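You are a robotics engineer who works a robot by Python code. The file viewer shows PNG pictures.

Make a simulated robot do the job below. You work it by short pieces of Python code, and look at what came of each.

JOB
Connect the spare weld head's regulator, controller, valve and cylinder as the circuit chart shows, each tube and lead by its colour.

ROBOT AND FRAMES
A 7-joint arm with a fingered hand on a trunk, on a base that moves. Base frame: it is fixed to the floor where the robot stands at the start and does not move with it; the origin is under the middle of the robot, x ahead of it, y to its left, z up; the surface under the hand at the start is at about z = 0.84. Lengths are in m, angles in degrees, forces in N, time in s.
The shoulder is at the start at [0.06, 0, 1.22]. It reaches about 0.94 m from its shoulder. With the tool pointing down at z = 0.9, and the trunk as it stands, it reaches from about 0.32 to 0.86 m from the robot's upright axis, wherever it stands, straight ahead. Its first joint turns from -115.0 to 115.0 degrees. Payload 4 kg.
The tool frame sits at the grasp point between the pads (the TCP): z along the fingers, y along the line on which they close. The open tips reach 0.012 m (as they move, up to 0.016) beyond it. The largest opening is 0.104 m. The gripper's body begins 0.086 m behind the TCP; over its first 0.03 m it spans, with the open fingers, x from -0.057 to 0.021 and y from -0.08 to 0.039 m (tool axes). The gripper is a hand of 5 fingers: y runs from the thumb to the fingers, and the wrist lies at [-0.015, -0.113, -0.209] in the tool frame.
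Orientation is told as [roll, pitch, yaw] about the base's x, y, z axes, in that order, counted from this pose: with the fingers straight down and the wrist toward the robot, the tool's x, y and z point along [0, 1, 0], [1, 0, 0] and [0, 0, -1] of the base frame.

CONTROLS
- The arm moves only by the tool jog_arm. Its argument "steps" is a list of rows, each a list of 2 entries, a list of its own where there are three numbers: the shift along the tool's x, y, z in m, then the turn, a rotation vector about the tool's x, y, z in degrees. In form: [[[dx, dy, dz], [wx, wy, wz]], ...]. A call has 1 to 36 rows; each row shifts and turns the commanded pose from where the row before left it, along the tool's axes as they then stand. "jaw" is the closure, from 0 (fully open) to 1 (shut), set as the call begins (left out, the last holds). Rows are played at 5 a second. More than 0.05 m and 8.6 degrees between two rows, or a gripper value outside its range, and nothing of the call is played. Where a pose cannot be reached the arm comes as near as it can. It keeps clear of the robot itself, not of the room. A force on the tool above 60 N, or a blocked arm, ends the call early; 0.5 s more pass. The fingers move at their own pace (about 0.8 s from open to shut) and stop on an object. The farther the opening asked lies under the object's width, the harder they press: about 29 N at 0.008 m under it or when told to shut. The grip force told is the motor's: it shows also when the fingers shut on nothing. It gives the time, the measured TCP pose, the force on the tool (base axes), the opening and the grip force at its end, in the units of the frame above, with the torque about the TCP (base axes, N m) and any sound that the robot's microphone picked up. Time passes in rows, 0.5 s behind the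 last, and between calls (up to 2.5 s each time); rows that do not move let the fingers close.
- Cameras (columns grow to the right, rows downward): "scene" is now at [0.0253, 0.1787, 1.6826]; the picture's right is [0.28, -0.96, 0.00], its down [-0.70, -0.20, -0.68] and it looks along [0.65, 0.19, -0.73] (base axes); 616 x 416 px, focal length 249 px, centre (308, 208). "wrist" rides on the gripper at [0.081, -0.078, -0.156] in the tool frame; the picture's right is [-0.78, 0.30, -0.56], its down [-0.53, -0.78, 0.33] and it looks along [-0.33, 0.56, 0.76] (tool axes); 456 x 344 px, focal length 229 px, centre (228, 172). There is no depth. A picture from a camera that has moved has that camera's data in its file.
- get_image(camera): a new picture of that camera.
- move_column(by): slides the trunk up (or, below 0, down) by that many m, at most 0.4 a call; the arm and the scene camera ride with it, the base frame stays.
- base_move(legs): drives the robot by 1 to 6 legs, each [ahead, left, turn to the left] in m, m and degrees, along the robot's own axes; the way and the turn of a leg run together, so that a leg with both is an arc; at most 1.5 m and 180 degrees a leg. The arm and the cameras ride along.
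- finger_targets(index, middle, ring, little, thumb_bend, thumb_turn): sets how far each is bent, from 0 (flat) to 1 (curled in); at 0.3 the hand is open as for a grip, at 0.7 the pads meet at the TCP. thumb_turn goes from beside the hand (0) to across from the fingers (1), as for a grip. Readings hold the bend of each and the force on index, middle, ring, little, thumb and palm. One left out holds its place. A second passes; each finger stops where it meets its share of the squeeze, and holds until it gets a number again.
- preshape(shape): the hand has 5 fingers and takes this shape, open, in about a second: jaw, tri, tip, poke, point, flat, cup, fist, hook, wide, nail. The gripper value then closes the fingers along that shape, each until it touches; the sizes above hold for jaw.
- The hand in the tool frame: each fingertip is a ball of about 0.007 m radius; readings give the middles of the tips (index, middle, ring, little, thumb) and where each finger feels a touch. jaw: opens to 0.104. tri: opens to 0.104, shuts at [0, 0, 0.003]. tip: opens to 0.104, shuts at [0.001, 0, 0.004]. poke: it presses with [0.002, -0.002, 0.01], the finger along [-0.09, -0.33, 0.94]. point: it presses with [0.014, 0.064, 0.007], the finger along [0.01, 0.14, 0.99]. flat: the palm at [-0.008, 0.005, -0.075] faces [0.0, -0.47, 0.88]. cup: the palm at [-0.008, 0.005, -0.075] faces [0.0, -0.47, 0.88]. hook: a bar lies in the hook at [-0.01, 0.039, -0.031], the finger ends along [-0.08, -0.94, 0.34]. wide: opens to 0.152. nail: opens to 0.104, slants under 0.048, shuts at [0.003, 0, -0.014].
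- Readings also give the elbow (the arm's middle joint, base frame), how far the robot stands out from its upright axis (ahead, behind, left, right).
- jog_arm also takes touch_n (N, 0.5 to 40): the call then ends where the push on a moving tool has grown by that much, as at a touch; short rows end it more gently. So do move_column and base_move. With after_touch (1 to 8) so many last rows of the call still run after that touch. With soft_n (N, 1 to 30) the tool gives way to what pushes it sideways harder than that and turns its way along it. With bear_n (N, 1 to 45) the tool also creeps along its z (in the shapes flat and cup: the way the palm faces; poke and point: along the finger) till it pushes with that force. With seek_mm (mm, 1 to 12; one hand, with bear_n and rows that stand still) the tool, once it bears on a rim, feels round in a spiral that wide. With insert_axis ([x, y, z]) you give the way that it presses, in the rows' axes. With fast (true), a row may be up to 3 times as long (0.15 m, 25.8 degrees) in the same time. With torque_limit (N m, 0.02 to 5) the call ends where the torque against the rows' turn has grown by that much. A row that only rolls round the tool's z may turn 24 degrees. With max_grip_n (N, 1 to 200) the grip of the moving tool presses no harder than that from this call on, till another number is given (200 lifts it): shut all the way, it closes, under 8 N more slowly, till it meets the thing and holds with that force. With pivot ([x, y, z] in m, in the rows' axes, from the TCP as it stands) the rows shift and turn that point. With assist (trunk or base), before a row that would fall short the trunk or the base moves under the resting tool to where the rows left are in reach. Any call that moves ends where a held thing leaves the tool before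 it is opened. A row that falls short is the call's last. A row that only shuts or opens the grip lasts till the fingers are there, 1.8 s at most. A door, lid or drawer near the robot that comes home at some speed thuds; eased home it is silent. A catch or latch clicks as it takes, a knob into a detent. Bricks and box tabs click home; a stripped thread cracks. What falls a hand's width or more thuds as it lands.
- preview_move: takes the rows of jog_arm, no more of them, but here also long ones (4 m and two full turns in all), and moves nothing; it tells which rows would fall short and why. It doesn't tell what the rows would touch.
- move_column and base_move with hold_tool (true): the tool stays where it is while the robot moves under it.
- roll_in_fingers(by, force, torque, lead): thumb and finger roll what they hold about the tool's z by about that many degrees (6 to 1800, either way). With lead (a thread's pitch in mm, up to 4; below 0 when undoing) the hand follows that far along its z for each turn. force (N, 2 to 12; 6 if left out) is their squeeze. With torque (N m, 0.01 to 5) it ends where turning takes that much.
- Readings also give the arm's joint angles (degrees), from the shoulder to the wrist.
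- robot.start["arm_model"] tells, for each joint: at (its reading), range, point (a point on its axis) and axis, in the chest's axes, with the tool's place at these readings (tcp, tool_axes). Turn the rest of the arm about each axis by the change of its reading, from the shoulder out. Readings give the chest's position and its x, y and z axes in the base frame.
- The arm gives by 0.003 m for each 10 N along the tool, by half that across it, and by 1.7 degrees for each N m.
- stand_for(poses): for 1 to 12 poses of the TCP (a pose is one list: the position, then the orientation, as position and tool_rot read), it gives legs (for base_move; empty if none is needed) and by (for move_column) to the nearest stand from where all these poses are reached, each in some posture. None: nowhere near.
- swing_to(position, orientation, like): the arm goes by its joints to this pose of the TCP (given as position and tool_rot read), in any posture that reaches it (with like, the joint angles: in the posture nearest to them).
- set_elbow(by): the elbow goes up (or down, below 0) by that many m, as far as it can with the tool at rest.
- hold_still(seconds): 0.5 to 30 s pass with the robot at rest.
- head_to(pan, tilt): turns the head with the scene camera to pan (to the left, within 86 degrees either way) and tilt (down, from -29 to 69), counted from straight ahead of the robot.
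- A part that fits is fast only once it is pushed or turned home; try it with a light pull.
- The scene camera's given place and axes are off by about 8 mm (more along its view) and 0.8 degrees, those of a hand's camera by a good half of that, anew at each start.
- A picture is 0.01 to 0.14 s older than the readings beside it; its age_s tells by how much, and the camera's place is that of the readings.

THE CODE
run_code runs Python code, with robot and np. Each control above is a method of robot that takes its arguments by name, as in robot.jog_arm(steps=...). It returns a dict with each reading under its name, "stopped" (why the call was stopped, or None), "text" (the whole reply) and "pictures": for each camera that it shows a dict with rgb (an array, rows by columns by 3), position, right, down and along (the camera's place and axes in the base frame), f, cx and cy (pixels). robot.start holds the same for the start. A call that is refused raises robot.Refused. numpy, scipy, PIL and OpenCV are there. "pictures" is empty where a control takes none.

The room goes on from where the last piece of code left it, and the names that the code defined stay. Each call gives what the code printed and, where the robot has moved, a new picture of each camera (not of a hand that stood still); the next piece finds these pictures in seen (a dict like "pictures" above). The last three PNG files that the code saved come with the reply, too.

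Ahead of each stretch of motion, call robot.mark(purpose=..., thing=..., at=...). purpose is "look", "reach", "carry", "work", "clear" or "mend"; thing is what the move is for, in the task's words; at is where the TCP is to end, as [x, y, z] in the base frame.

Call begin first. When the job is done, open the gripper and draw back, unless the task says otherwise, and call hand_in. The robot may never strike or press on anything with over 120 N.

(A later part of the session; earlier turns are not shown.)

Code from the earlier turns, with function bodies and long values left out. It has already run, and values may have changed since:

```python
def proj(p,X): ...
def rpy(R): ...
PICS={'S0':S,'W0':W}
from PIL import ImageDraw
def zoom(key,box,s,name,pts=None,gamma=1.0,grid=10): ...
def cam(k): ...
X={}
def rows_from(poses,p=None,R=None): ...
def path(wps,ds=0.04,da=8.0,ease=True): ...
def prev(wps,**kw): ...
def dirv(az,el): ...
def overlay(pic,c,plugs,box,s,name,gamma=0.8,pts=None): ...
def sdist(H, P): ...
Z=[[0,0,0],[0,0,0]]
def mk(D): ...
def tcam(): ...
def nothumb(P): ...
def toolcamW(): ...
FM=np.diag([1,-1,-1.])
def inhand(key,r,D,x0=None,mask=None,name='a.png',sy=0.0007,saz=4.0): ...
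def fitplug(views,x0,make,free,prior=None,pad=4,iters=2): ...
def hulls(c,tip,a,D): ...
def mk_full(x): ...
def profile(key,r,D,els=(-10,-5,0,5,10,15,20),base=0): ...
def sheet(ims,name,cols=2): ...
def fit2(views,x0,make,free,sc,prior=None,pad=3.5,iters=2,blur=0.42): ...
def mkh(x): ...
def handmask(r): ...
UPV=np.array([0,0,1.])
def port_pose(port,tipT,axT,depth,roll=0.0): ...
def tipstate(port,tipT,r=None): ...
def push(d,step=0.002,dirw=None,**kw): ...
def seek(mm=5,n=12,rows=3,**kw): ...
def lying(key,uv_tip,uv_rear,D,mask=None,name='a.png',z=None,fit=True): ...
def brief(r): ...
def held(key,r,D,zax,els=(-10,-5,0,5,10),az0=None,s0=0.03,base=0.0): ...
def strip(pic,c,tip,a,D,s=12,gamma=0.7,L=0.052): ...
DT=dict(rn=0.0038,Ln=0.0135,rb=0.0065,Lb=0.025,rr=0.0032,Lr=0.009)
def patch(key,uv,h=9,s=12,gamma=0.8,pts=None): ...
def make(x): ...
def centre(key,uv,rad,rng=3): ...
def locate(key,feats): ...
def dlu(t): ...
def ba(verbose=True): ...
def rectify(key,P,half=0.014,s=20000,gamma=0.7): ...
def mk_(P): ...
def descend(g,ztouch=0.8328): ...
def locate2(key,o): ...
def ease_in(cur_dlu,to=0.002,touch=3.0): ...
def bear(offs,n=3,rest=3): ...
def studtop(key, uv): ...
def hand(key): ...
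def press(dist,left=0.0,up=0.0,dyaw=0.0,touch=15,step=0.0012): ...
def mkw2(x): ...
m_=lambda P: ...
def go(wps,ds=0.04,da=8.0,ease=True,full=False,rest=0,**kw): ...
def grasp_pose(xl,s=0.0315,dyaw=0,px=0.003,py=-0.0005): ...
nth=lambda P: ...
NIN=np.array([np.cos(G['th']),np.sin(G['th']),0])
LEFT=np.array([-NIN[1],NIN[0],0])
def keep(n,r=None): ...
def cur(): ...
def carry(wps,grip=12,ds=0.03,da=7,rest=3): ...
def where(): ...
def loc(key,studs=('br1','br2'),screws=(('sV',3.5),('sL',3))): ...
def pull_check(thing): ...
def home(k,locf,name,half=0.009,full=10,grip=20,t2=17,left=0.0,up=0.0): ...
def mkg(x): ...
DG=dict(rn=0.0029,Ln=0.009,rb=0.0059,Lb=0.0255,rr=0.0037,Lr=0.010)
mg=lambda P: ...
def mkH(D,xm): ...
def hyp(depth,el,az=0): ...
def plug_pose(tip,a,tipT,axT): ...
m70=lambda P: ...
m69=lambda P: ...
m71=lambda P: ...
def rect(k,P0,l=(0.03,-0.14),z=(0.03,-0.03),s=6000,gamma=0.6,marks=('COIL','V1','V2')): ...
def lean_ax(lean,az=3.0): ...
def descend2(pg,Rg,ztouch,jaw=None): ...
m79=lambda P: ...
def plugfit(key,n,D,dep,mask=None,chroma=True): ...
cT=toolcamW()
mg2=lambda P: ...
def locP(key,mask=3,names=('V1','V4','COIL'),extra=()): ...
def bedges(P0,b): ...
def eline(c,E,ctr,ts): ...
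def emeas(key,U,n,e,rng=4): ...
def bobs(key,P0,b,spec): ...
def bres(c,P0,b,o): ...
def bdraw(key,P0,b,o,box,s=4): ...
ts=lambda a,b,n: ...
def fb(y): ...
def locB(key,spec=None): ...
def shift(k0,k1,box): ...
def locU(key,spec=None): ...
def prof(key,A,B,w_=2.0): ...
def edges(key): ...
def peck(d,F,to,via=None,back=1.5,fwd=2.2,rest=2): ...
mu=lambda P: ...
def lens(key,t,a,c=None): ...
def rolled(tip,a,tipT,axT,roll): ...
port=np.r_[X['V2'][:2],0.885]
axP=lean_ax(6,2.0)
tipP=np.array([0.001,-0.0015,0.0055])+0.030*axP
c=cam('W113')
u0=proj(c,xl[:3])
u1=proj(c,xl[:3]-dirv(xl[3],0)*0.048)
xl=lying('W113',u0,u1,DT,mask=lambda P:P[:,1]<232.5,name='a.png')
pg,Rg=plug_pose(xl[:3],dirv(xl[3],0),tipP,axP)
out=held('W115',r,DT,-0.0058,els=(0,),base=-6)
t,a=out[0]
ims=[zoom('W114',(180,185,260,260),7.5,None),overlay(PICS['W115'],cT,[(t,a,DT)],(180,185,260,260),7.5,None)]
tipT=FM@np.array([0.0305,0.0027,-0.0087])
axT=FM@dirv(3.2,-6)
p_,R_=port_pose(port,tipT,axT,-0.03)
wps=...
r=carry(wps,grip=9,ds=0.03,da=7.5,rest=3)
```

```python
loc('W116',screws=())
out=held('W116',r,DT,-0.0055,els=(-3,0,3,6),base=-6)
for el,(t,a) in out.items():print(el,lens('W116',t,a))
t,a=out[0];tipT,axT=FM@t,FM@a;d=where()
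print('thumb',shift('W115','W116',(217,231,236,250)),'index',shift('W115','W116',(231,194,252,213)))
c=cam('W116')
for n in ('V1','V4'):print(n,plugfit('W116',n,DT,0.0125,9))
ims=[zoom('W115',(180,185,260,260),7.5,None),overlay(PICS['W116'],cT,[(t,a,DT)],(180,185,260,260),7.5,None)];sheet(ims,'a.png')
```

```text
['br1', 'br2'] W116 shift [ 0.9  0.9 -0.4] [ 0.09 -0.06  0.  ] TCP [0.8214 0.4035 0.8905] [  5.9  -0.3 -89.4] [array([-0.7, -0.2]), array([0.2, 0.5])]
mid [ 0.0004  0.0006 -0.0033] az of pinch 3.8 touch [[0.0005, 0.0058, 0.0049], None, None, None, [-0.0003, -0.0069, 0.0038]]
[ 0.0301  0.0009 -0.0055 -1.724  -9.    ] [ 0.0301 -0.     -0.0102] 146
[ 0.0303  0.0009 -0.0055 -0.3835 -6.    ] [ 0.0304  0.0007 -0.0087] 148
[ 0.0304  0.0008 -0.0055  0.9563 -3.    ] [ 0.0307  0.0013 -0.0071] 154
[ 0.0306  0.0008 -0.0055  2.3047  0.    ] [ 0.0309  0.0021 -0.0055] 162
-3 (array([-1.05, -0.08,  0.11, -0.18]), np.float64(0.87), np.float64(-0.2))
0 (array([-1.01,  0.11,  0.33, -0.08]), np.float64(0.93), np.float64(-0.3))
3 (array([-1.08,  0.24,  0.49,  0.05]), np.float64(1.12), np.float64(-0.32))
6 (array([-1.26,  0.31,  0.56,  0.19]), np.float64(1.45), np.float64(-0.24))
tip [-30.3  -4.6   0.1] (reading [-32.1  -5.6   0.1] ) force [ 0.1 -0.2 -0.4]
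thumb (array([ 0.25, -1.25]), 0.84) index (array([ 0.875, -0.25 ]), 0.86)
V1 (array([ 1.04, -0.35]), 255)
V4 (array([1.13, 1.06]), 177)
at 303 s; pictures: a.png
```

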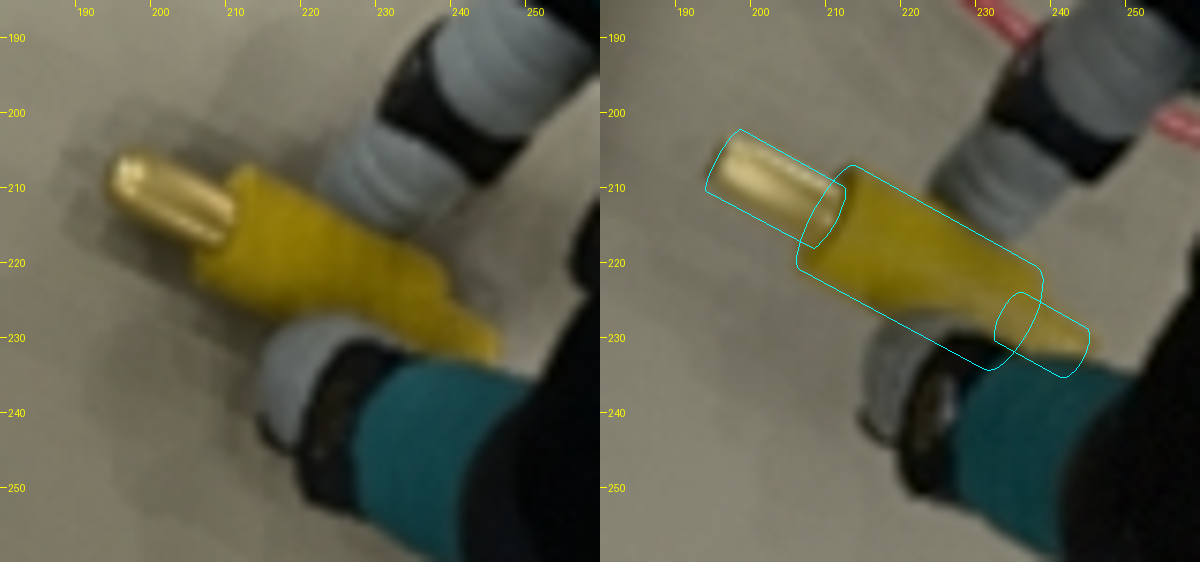

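```python
tipT=FM@np.array([0.0305,0.0009,-0.0082]);axT=FM@dirv(0.1,-5);d=where()
p_,R_=port_pose(port,tipT,axT,-0.006);print(p_,rpy(R_))
r=go([(p_,R_)],ds=0.01,da=3,rest=2,full=True)
keep(117);loc('W117',screws=());d=where()
print('thumb',shift('W116','W117',(217,231,236,250)),'index',shift('W116','W117',(231,194,252,213)))
ims=[overlay(PICS[k],cT,[(FM@tipT,FM@axT,DT)],(185,190,255,255),8.5,None) for k in ('W116','W117')];sheet(ims,'a.png')
```

```text
tip [-30.3  -4.4   0.5] (reading [-32.1  -5.4   0.6] ) force [ 0.1 -0.2 -0.4]
[0.8455 0.4078 0.8905] [  5.       0.     -86.2553]
time: 304.5
position: [0.8438, 0.4089, 0.8913]
tool_rot: [5.2, 0.4, -86.4]
wrist_force: [0.1, -0.5, 0.4]
mean force: [0.1, 0.29, -0.02]
wrist_torque: [-0.02, 0.02, 0.0]
finger_gap: 0.0069
finger_force: 9.3
finger forces: [8.7, 0.0, 0.0, 0.0, 8.7, 0.1]
fingertips: [[0.0011, 0.0107, 0.0044], [-0.0083, -0.0021, -0.0585], [-0.0246, -0.0047, -0.0655], [-0.0374, -0.0054, -0.0707], [-0.0004, -0.0119, 0.0022]]
touch: [[0.0016, 0.0063, 0.0062], -, -, -, [-0.0001, -0.0069, 0.0035]]
['br1', 'br2'] W117 shift [ 0.3 -0.  -0.2] [ 0.02 -0.02  0.01] TCP [0.8449 0.4094 0.891 ] [  5.4   0.2 -86.4] [array([-0.1, -0.3]), array([-0.1,  0.3])]
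tip [-6.5  1.6  0.7] (reading [-7.6  1.2  0.9] ) force [ 0.1  0.3 -0. ]
thumb (array([ 0.   , -0.125]), 0.99) index (array([0., 0.]), 0.99)
at 305 s; pictures: scene, wrist, a.png
```

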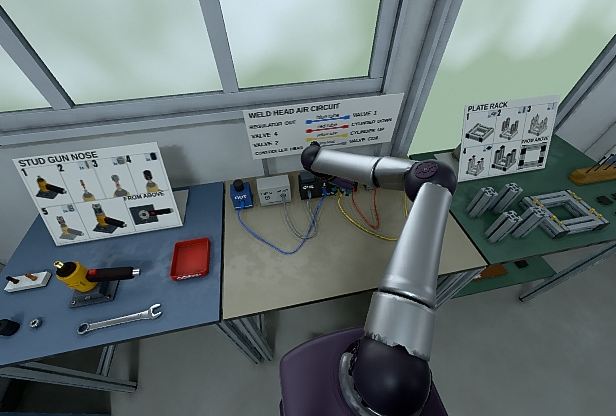

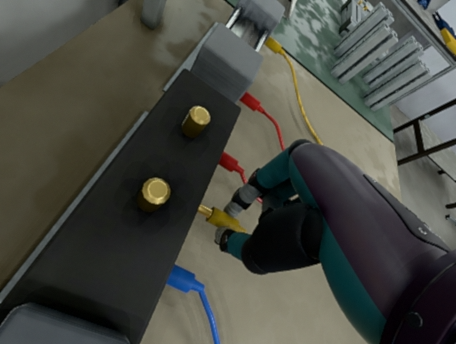

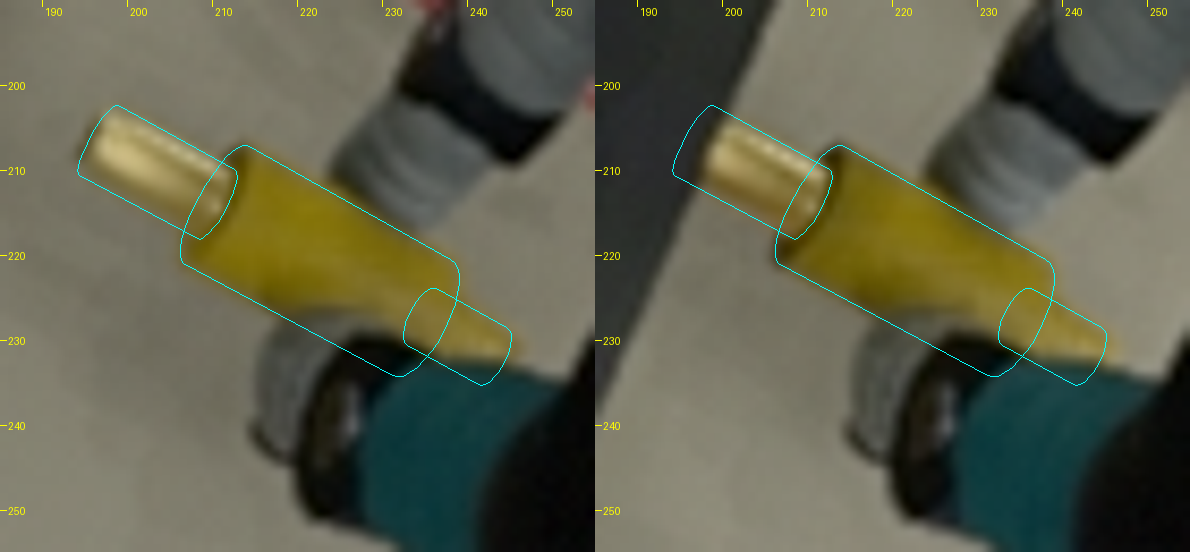

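```python
r=ease_in(d-[0,0.1,0.2],to=0.003,touch=3.0)
keep(118);loc('W118',screws=());d=where()
print('thumb',shift('W117','W118',(217,231,236,250)),'index',shift('W117','W118',(231,194,252,213)))
ims=[overlay(PICS[k],cT,[(FM@tipT,FM@axT,DT)],(185,190,255,255),8.5,None) for k in ('W117','W118')];sheet(ims,'a.png')
```

```text
time: 306.9
position: [0.8527, 0.4071, 0.8918]
tool_rot: [5.2, 0.3, -86.5]
wrist_force: [-1.7, 0.4, -0.2]
mean force: [-0.39, 0.31, 0.19]
wrist_torque: [-0.01, 0.01, 0.04]
finger_gap: 0.0069
finger_force: 8.5
finger forces: [8.7, 0.0, 0.0, 0.0, 8.7, 0.0]
fingertips: [[0.0011, 0.0107, 0.0044], [-0.0083, -0.0021, -0.0585], [-0.0246, -0.0047, -0.0655], [-0.0374, -0.0054, -0.0707], [-0.0004, -0.0119, 0.0022]]
touch: [[0.0012, 0.0058, 0.0055], -, -, -, [-0.0006, -0.0071, 0.0038]]
['br1', 'br2'] W118 shift [ 0.1  0.6 -0.6] [ 0.08 -0.01  0.01] TCP [0.8534 0.4078 0.8915] [  5.1   0.3 -86.4] [array([ 0.1, -0.1]), array([-0.6,  0.5])]
tip [ 1.9 -0.6  1. ] (reading [ 1.2 -1.3  1.4] ) force [-0.4  0.3  0.2]
thumb (array([0.25 , 0.125]), 0.96) index (array([0., 0.]), 0.99)
at 307 s; pictures: scene, wrist, a.png
```

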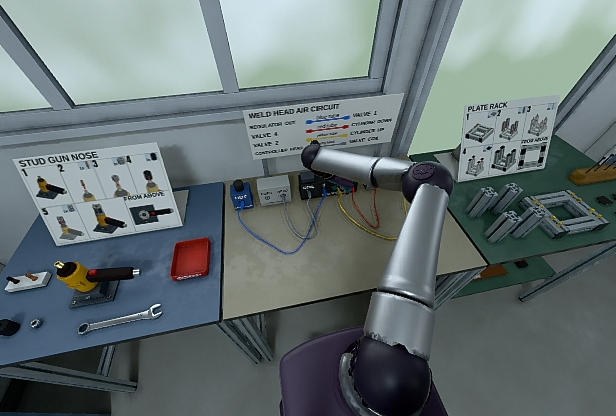

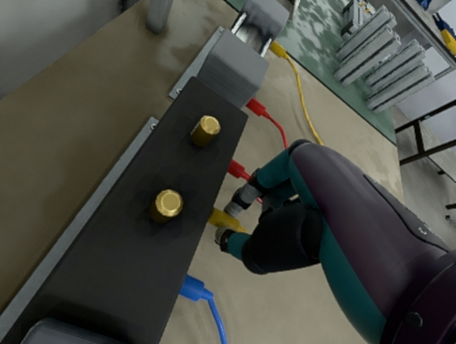

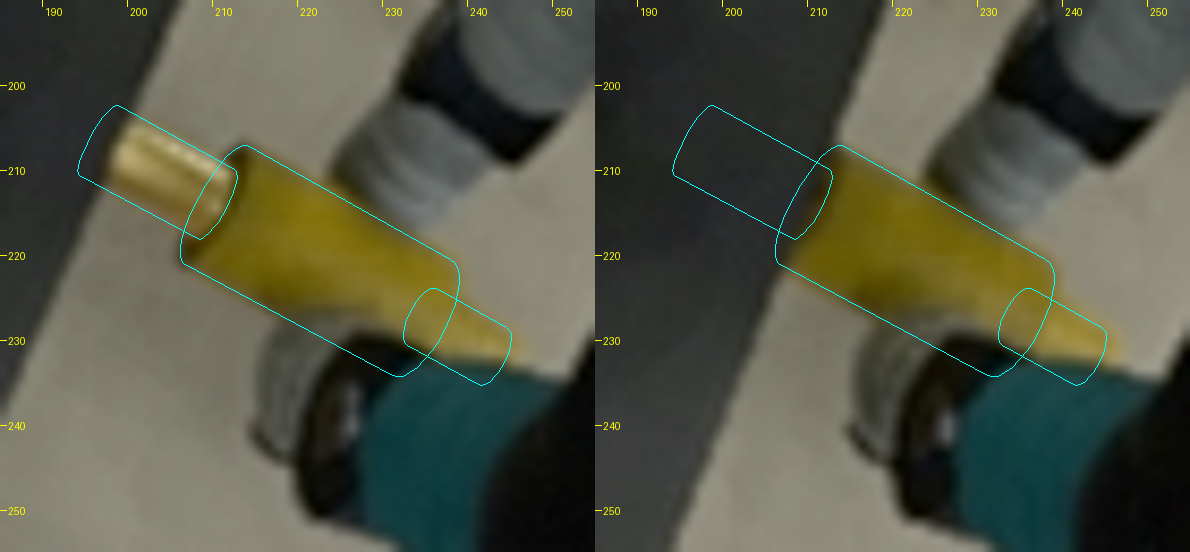

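```python
robot.mark(purpose="work",thing="press the yellow tube's plug into VALVE 2",at=[float(a) for a in port_pose(port,tipT,axT,0.0135)[0]])
p,R=cur()
poses=[(p+NIN*0.001*i+(LEFT*0.0009-UPV*0.0014)*min(1,i/3),R) for i in range(1,9)]
r=brief(robot.jog_arm(steps=rows_from(poses)+[Z]*2,touch_n=8,max_grip_n=14))
keep(119);loc('W119',screws=());d=where()
ims=[overlay(PICS[k],cam(k),[(port+NIN*dep,NIN,DT)],(200,195,260,255),10,None,gamma=0.7) for k,dep in (('W118',0.002),('W119',0.007))];sheet(ims,'a.png')
```

```text
time: 309.1
position: [0.8594, 0.4078, 0.8904]
tool_rot: [5.2, 0.4, -86.6]
wrist_force: [-7.8, -0.7, 0.6]
mean force: [-6.75, -0.66, 0.26]
wrist_torque: [0.01, -0.02, 0.0]
finger_gap: 0.0064
finger_force: 14.8
finger forces: [13.0, 0.0, 0.0, 0.1, 13.0, 0.1]
fingertips: [[0.0011, 0.0107, 0.0044], [-0.0083, -0.0021, -0.0585], [-0.0245, -0.0039, -0.0645], [-0.0374, -0.0054, -0.0707], [-0.0004, -0.011, 0.0028]]
touch: [[0.0006, 0.0069, 0.0053], -, -, -, [-0.0006, -0.0056, 0.0047]]
['br1', 'br2'] W119 shift [ 0.2 -0.3  0. ] [-0.01 -0.02  0.01] TCP [0.8601 0.4089 0.8896] [  5.2   0.3 -86.4] [array([ 0. , -0.2]), array([-0.1,  0.1])]
tip [ 8.6  0.1 -0.8] (reading [ 7.9 -1.1  0. ] ) force [-6.8 -0.2  0.3]
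at 309 s; pictures: scene, wrist, a.png
```

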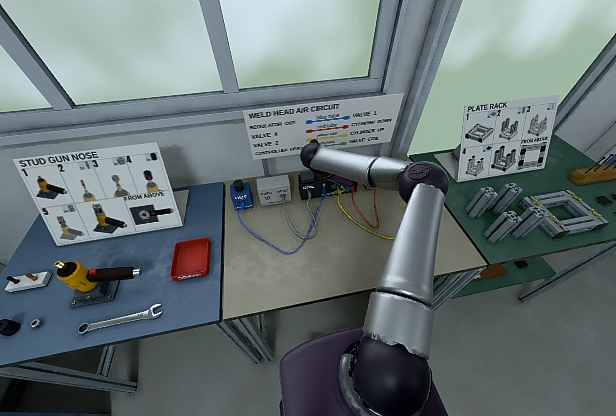

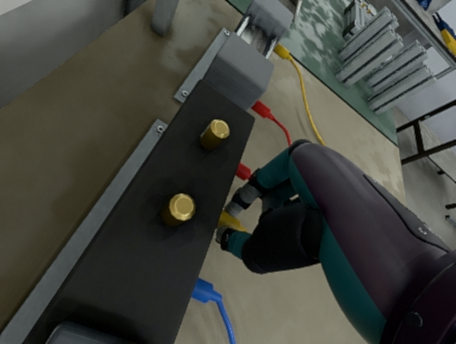

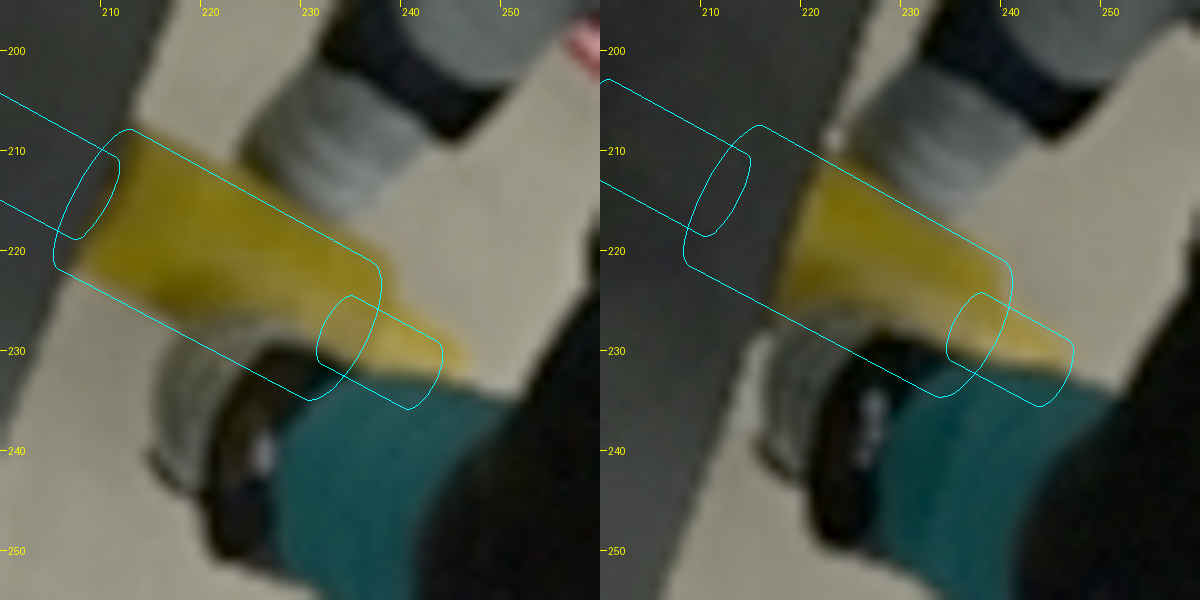

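```python
p,R=cur();e=LEFT*0.0004-UPV*0.0005
poses=[(p+e/2,R),(p+e,R)]+[(p+e+NIN*0.001*i+LEFT*0.00005*i,R) for i in range(1,11)]
r=brief(robot.jog_arm(steps=rows_from(poses)+[Z]*2,touch_n=15,max_grip_n=23))
keep(120);loc('W120',screws=());d=where()
ims=[overlay(PICS[k],cam(k),[(port+NIN*dep,NIN,DT)],(200,195,260,255),10,None,gamma=0.7) for k,dep in (('W120',0.0075),('W120',0.013))];sheet(ims,'a.png')
```

```text
time: 312.1
position: [0.8653, 0.4096, 0.8916]
tool_rot: [4.7, 0.2, -86.8]
wrist_force: [-15.0, -2.6, 3.5]
mean force: [-14.9, -2.67, 2.7]
wrist_torque: [-0.01, 0.04, -0.08]
finger_gap: 0.0051
finger_force: 23.1
finger forces: [21.9, 0.0, 0.1, 0.0, 20.7, 0.0]
fingertips: [[0.0014, 0.0109, 0.0053], [-0.0083, -0.0021, -0.0585], [-0.0245, -0.0039, -0.0645], [-0.0374, -0.0054, -0.0707], [-0.0011, -0.0103, 0.0023]]
touch: [[0.0005, 0.0081, 0.0055], -, -, -, [-0.0017, -0.0045, 0.0027]]
heard: snap
['br1', 'br2'] W120 shift [ 0.2  0.6 -0.4] [ 0.06 -0.02 -0.  ] TCP [0.8667 0.4098 0.8892] [  5.    0.3 -86.7] [array([-0.2,  0.1]), array([-0.1,  0.2])]
tip [15.3  0.3 -1.3] (reading [13.8  0.2  0.9] ) force [-15.   -1.7   2.7]
at 312 s; pictures: scene, wrist, a.png
```

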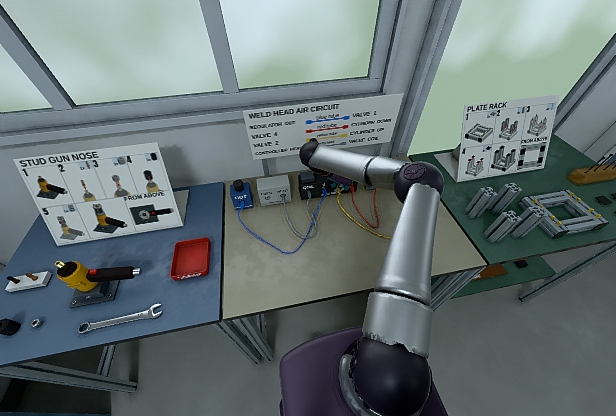

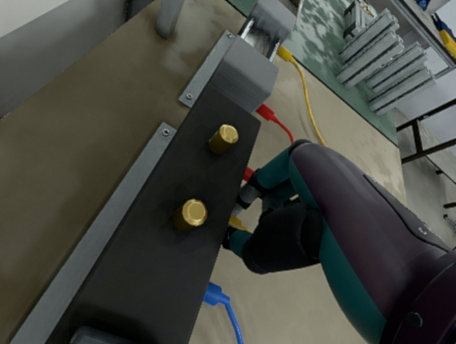

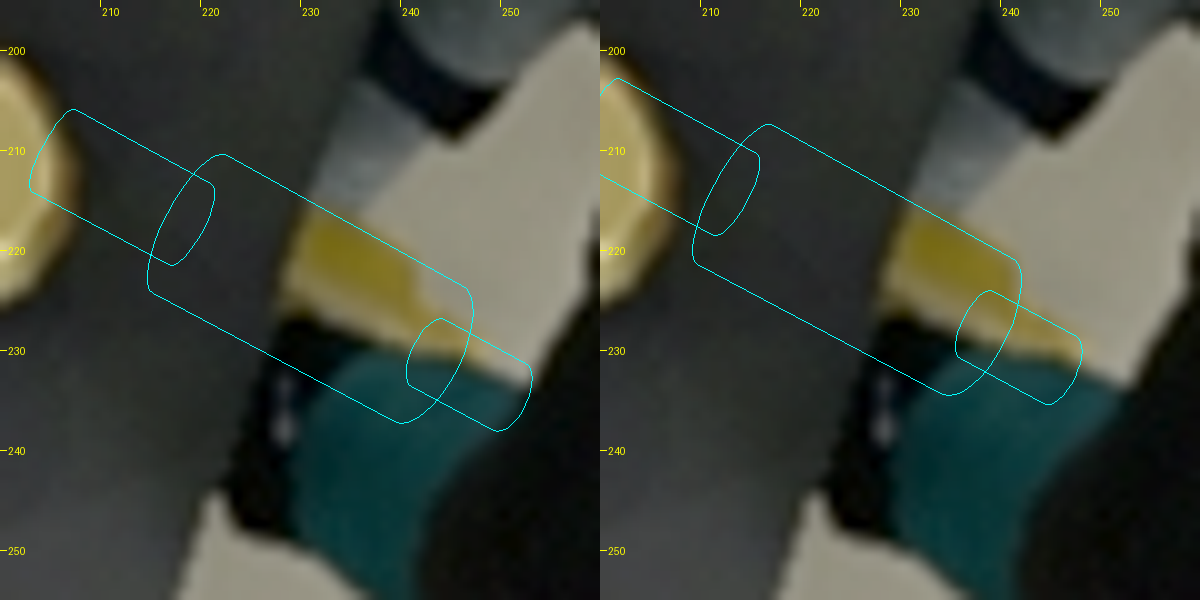

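```python
p,R=cur()
robot.mark(purpose="work",thing="light pull on the yellow tube's plug in VALVE 2",at=[float(a) for a in p-NIN*0.004])
r=brief(robot.jog_arm(steps=rows_from([(p-NIN*0.0022*i-LEFT*0.0002*i,R) for i in range(1,6)])+[Z]*2))
keep(121);loc('W121',screws=());d=where()
ims=[overlay(PICS[k],cam(k),[(port+NIN*0.013,NIN,DT)],(200,195,260,255),10,None,gamma=0.7) for k in ('W120','W121')];sheet(ims,'a.png')
```

```text
time: 313.6
position: [0.8623, 0.4095, 0.8908]
tool_rot: [5.4, 0.4, -86.3]
wrist_force: [3.5, 0.0, 0.9]
mean force: [3.86, -0.28, 1.35]
wrist_torque: [-0.03, -0.06, 0.05]
finger_gap: 0.0051
finger_force: 23.0
finger forces: [21.7, 0.0, 0.0, 0.0, 21.6, 0.1]
fingertips: [[0.0007, 0.0109, 0.0045], [-0.0083, -0.0021, -0.0585], [-0.0245, -0.0039, -0.0645], [-0.0374, -0.0054, -0.0707], [0.0022, -0.0111, 0.0029]]
touch: [[0.001, 0.0074, 0.0054], -, -, -, [0.0024, -0.0058, 0.0045]]
['br1', 'br2'] W121 shift [ 0.4  0.6 -0.7] [ 0.09 -0.03 -0.01] TCP [0.8631 0.4103 0.89  ] [  5.5   0.4 -86.2] [array([-0.3, -0.2]), array([-0.2,  0.6])]
tip [11.8  1.4 -0.2] (reading [10.9  0.6  0.5] ) force [ 3.8 -0.5  1.4]
at 314 s; pictures: scene, wrist, a.png
```

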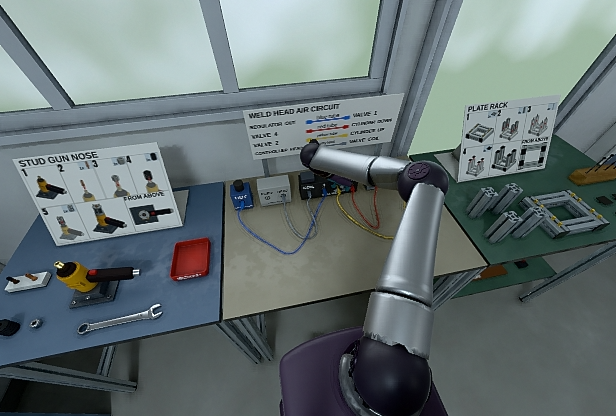

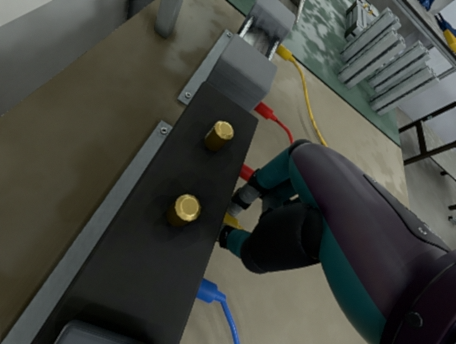

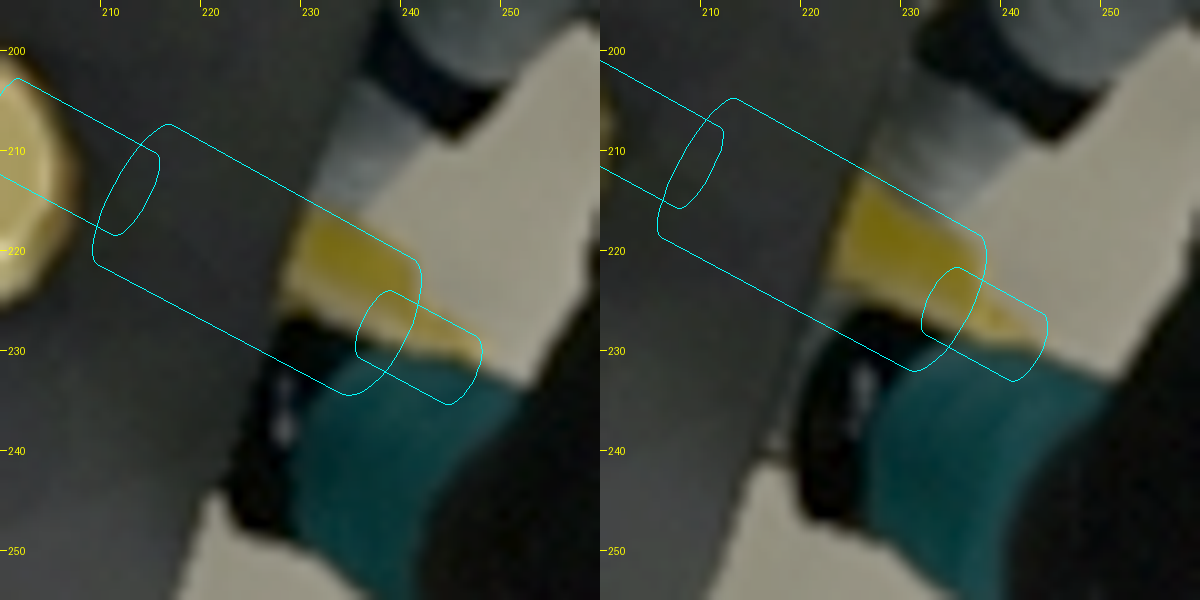

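```python
p,R=cur()
end=np.array([0.60,0.50,1.02])
wps=[(p+[-0.006,0,0.024],R),(p+[-0.06,0.012,0.075],[4,0,-75]),(end,[0,0,-15])]
rows=rows_from(path(wps));print(len(rows),robot.preview_move(steps=rows)['text'])
robot.mark(purpose="clear",thing="yellow tube's plug in VALVE 2; all connections made",at=[float(a) for a in end])
robot.jog_arm(steps=[Z],jaw=0.77)
robot.jog_arm(steps=rows[:3])
r=brief(robot.jog_arm(steps=rows[3:],jaw=0.0))
keep(122)
zoom('W122',(0,0,456,344),3,'a.png',gamma=0.8,grid=50)
zoom('S122',(215,85,445,275),6,'b.png',gamma=0.8,grid=50);
```

```text
12 every row is in reach
fingertips at the last pose, as now bent (base frame): [[0.609, 0.498, 1.016], [0.594, 0.492, 1.079], [0.588, 0.477, 1.085], [0.584, 0.466, 1.091], [0.588, 0.505, 1.017]]
time: 319.5
position: [0.5969, 0.5009, 1.0197]
tool_rot: [-0.2, 0.1, -14.9]
wrist_force: [-0.5, -1.4, -0.9]
wrist_torque: [0.0, -0.02, -0.01]
finger_gap: 0.0919
finger_force: 0.0
finger forces: [0.1, 0.0, 0.0, 0.0, 0.1, 0.1]
fingertips: [[-0.0004, 0.0577, 0.0017], [-0.008, -0.0031, -0.0478], [-0.0254, -0.0063, -0.0546], [-0.0358, -0.0086, -0.0611], [-0.0008, -0.0594, 0.0029]]
at 320 s; pictures: scene, wrist, a.png, b.png
```

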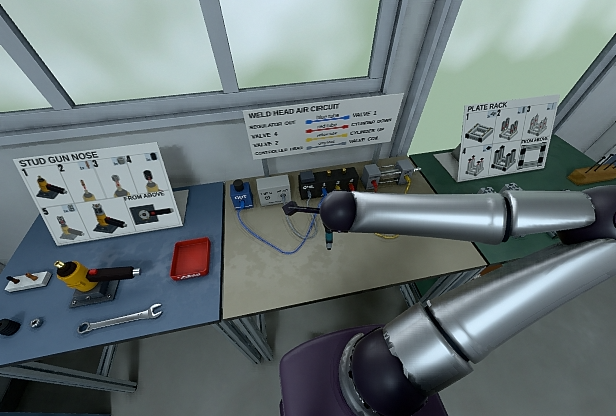

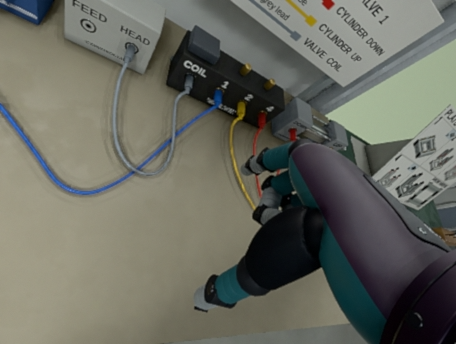

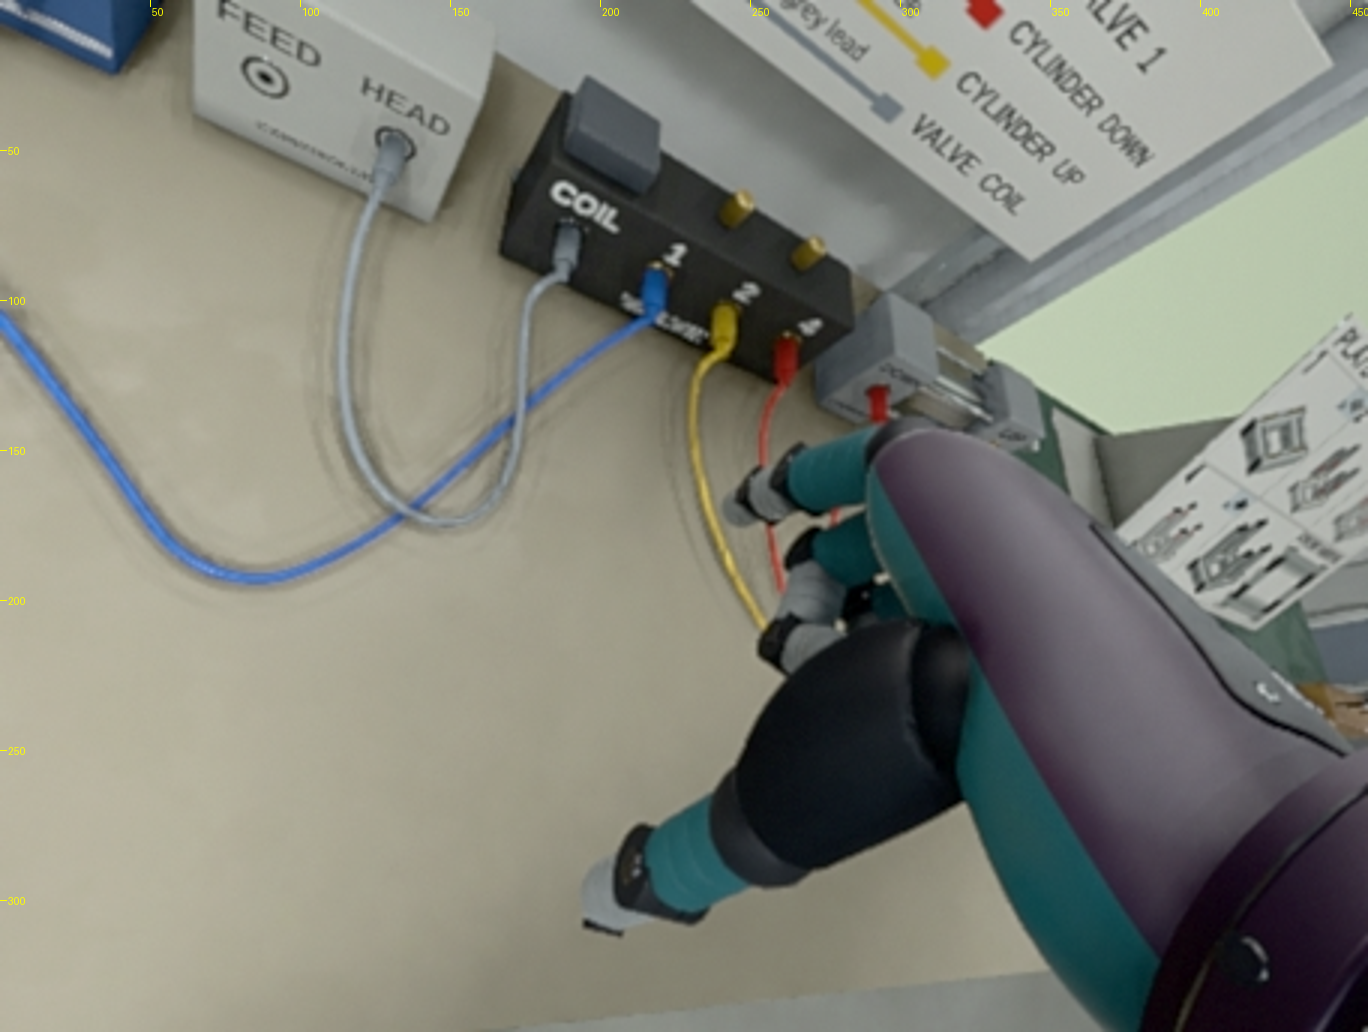

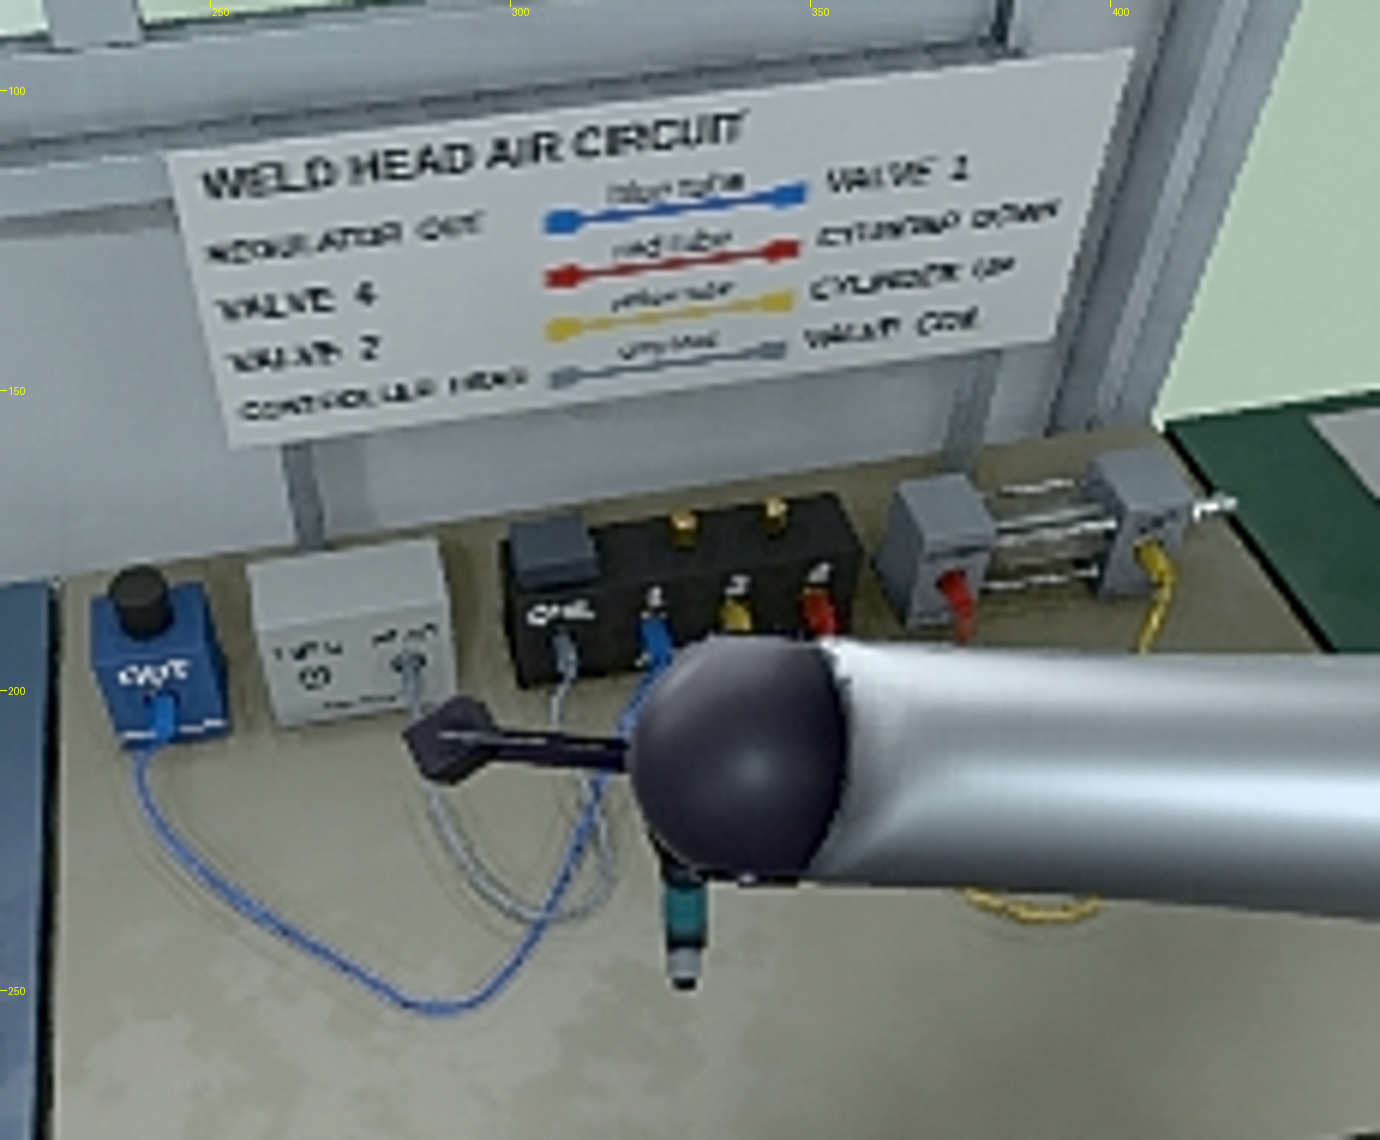

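```python
c=cam('W122');o=[('FEED',centre('W122',proj(c,X['FEED']),7)[0],0.5)];locate2('W122',o)
ims=[]
for k,n,D,dep in (('W109','OUT',DT,.013),('W122','V1',DT,.013),('W122','V4',DT,.013),('W116','DOWN',DT,.013),('W122','V2',DT,.013),('W116','UP',DT,.013),('W122','HEAD',DG,.009),('W122','COIL',DG,.009)):
    c=cam(k);P=np.r_[X[n][:2],0.885];u=proj(c,P-NIN*0.015);box=(int(u[0])-22,int(u[1])-22,int(u[0])+22,int(u[1])+22)
    im=overlay(PICS[k],c,[(P+NIN*dep,NIN,D)],box,8,None,gamma=0.7);ImageDraw.Draw(im).text((200,335),n+' '+k,fill=(255,255,255));ims.append(im)
sheet(ims,'a.png',cols=4)
sheet([zoom(k,(0,60,616,360),2,None,grid=100) for k in ('S3','S122')],'b.png',cols=1)
```

```text
W122 shift [-0.1 -0.  -0.2] [-0.01  0.06  0.  ] TCP [0.5978 0.5002 1.0207] [ -0.1   0.1 -15. ] [array([-0. ,  0.1])]
at 320 s; pictures: a.png, b.png
```

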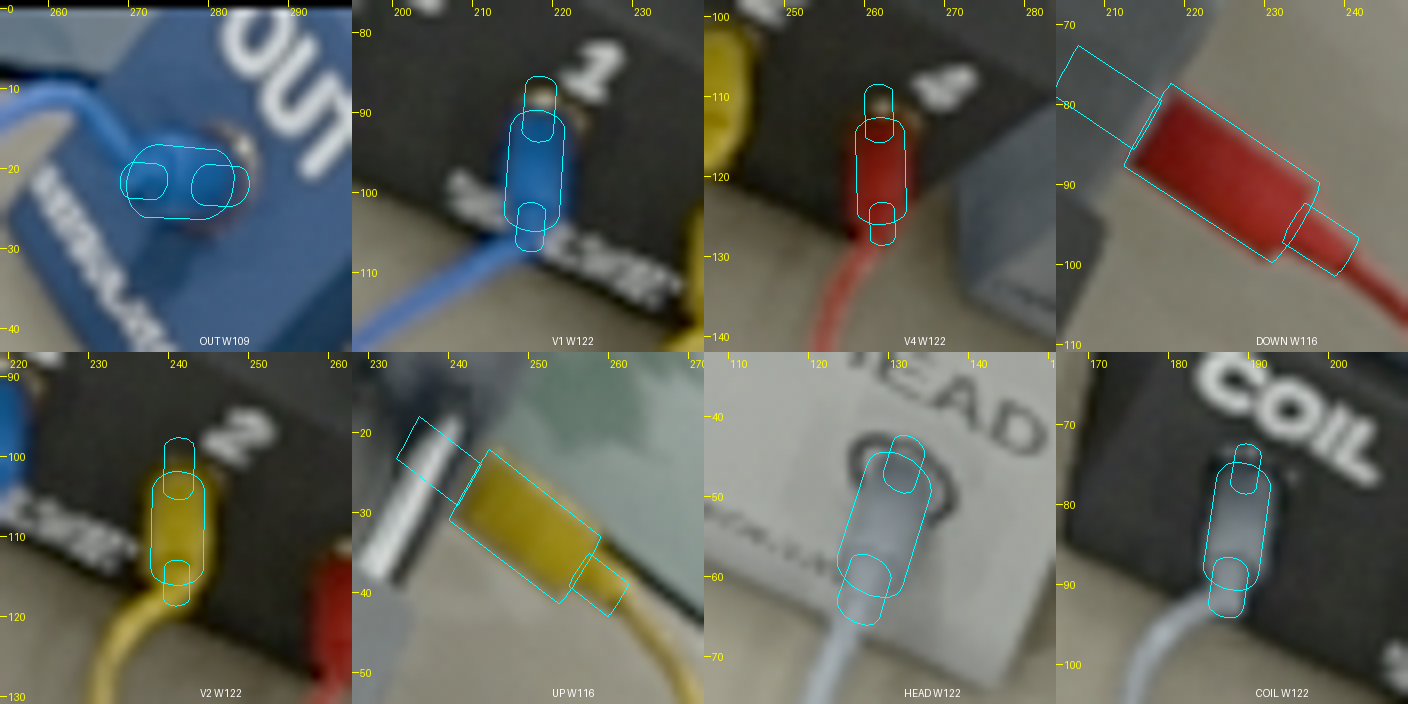

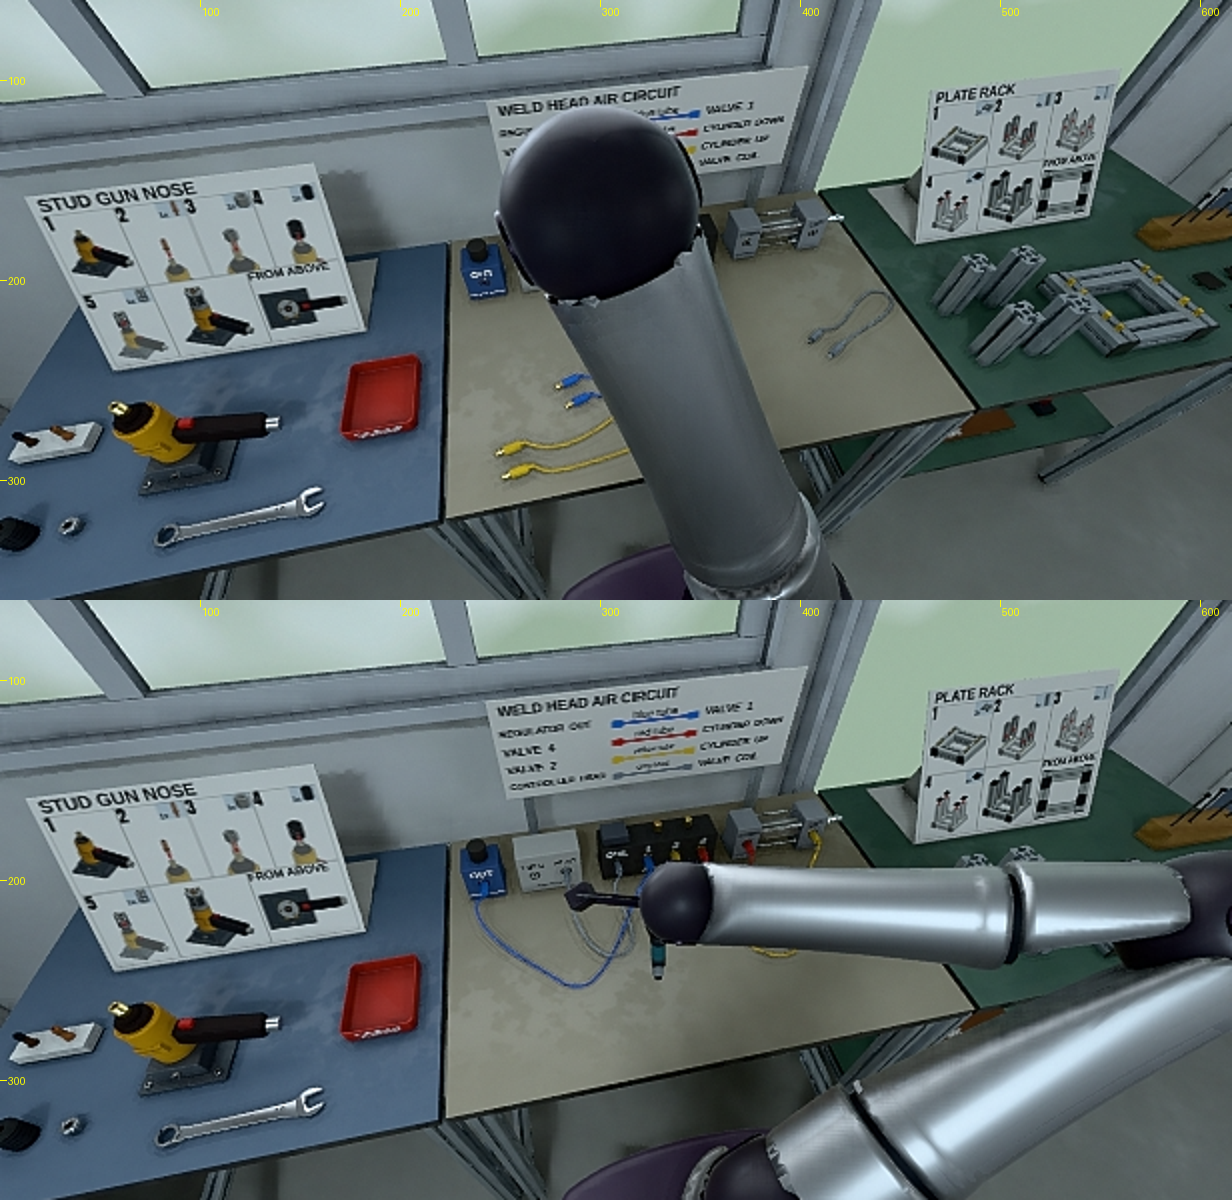

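Request:
hand_in()

```text
Handed in.
```

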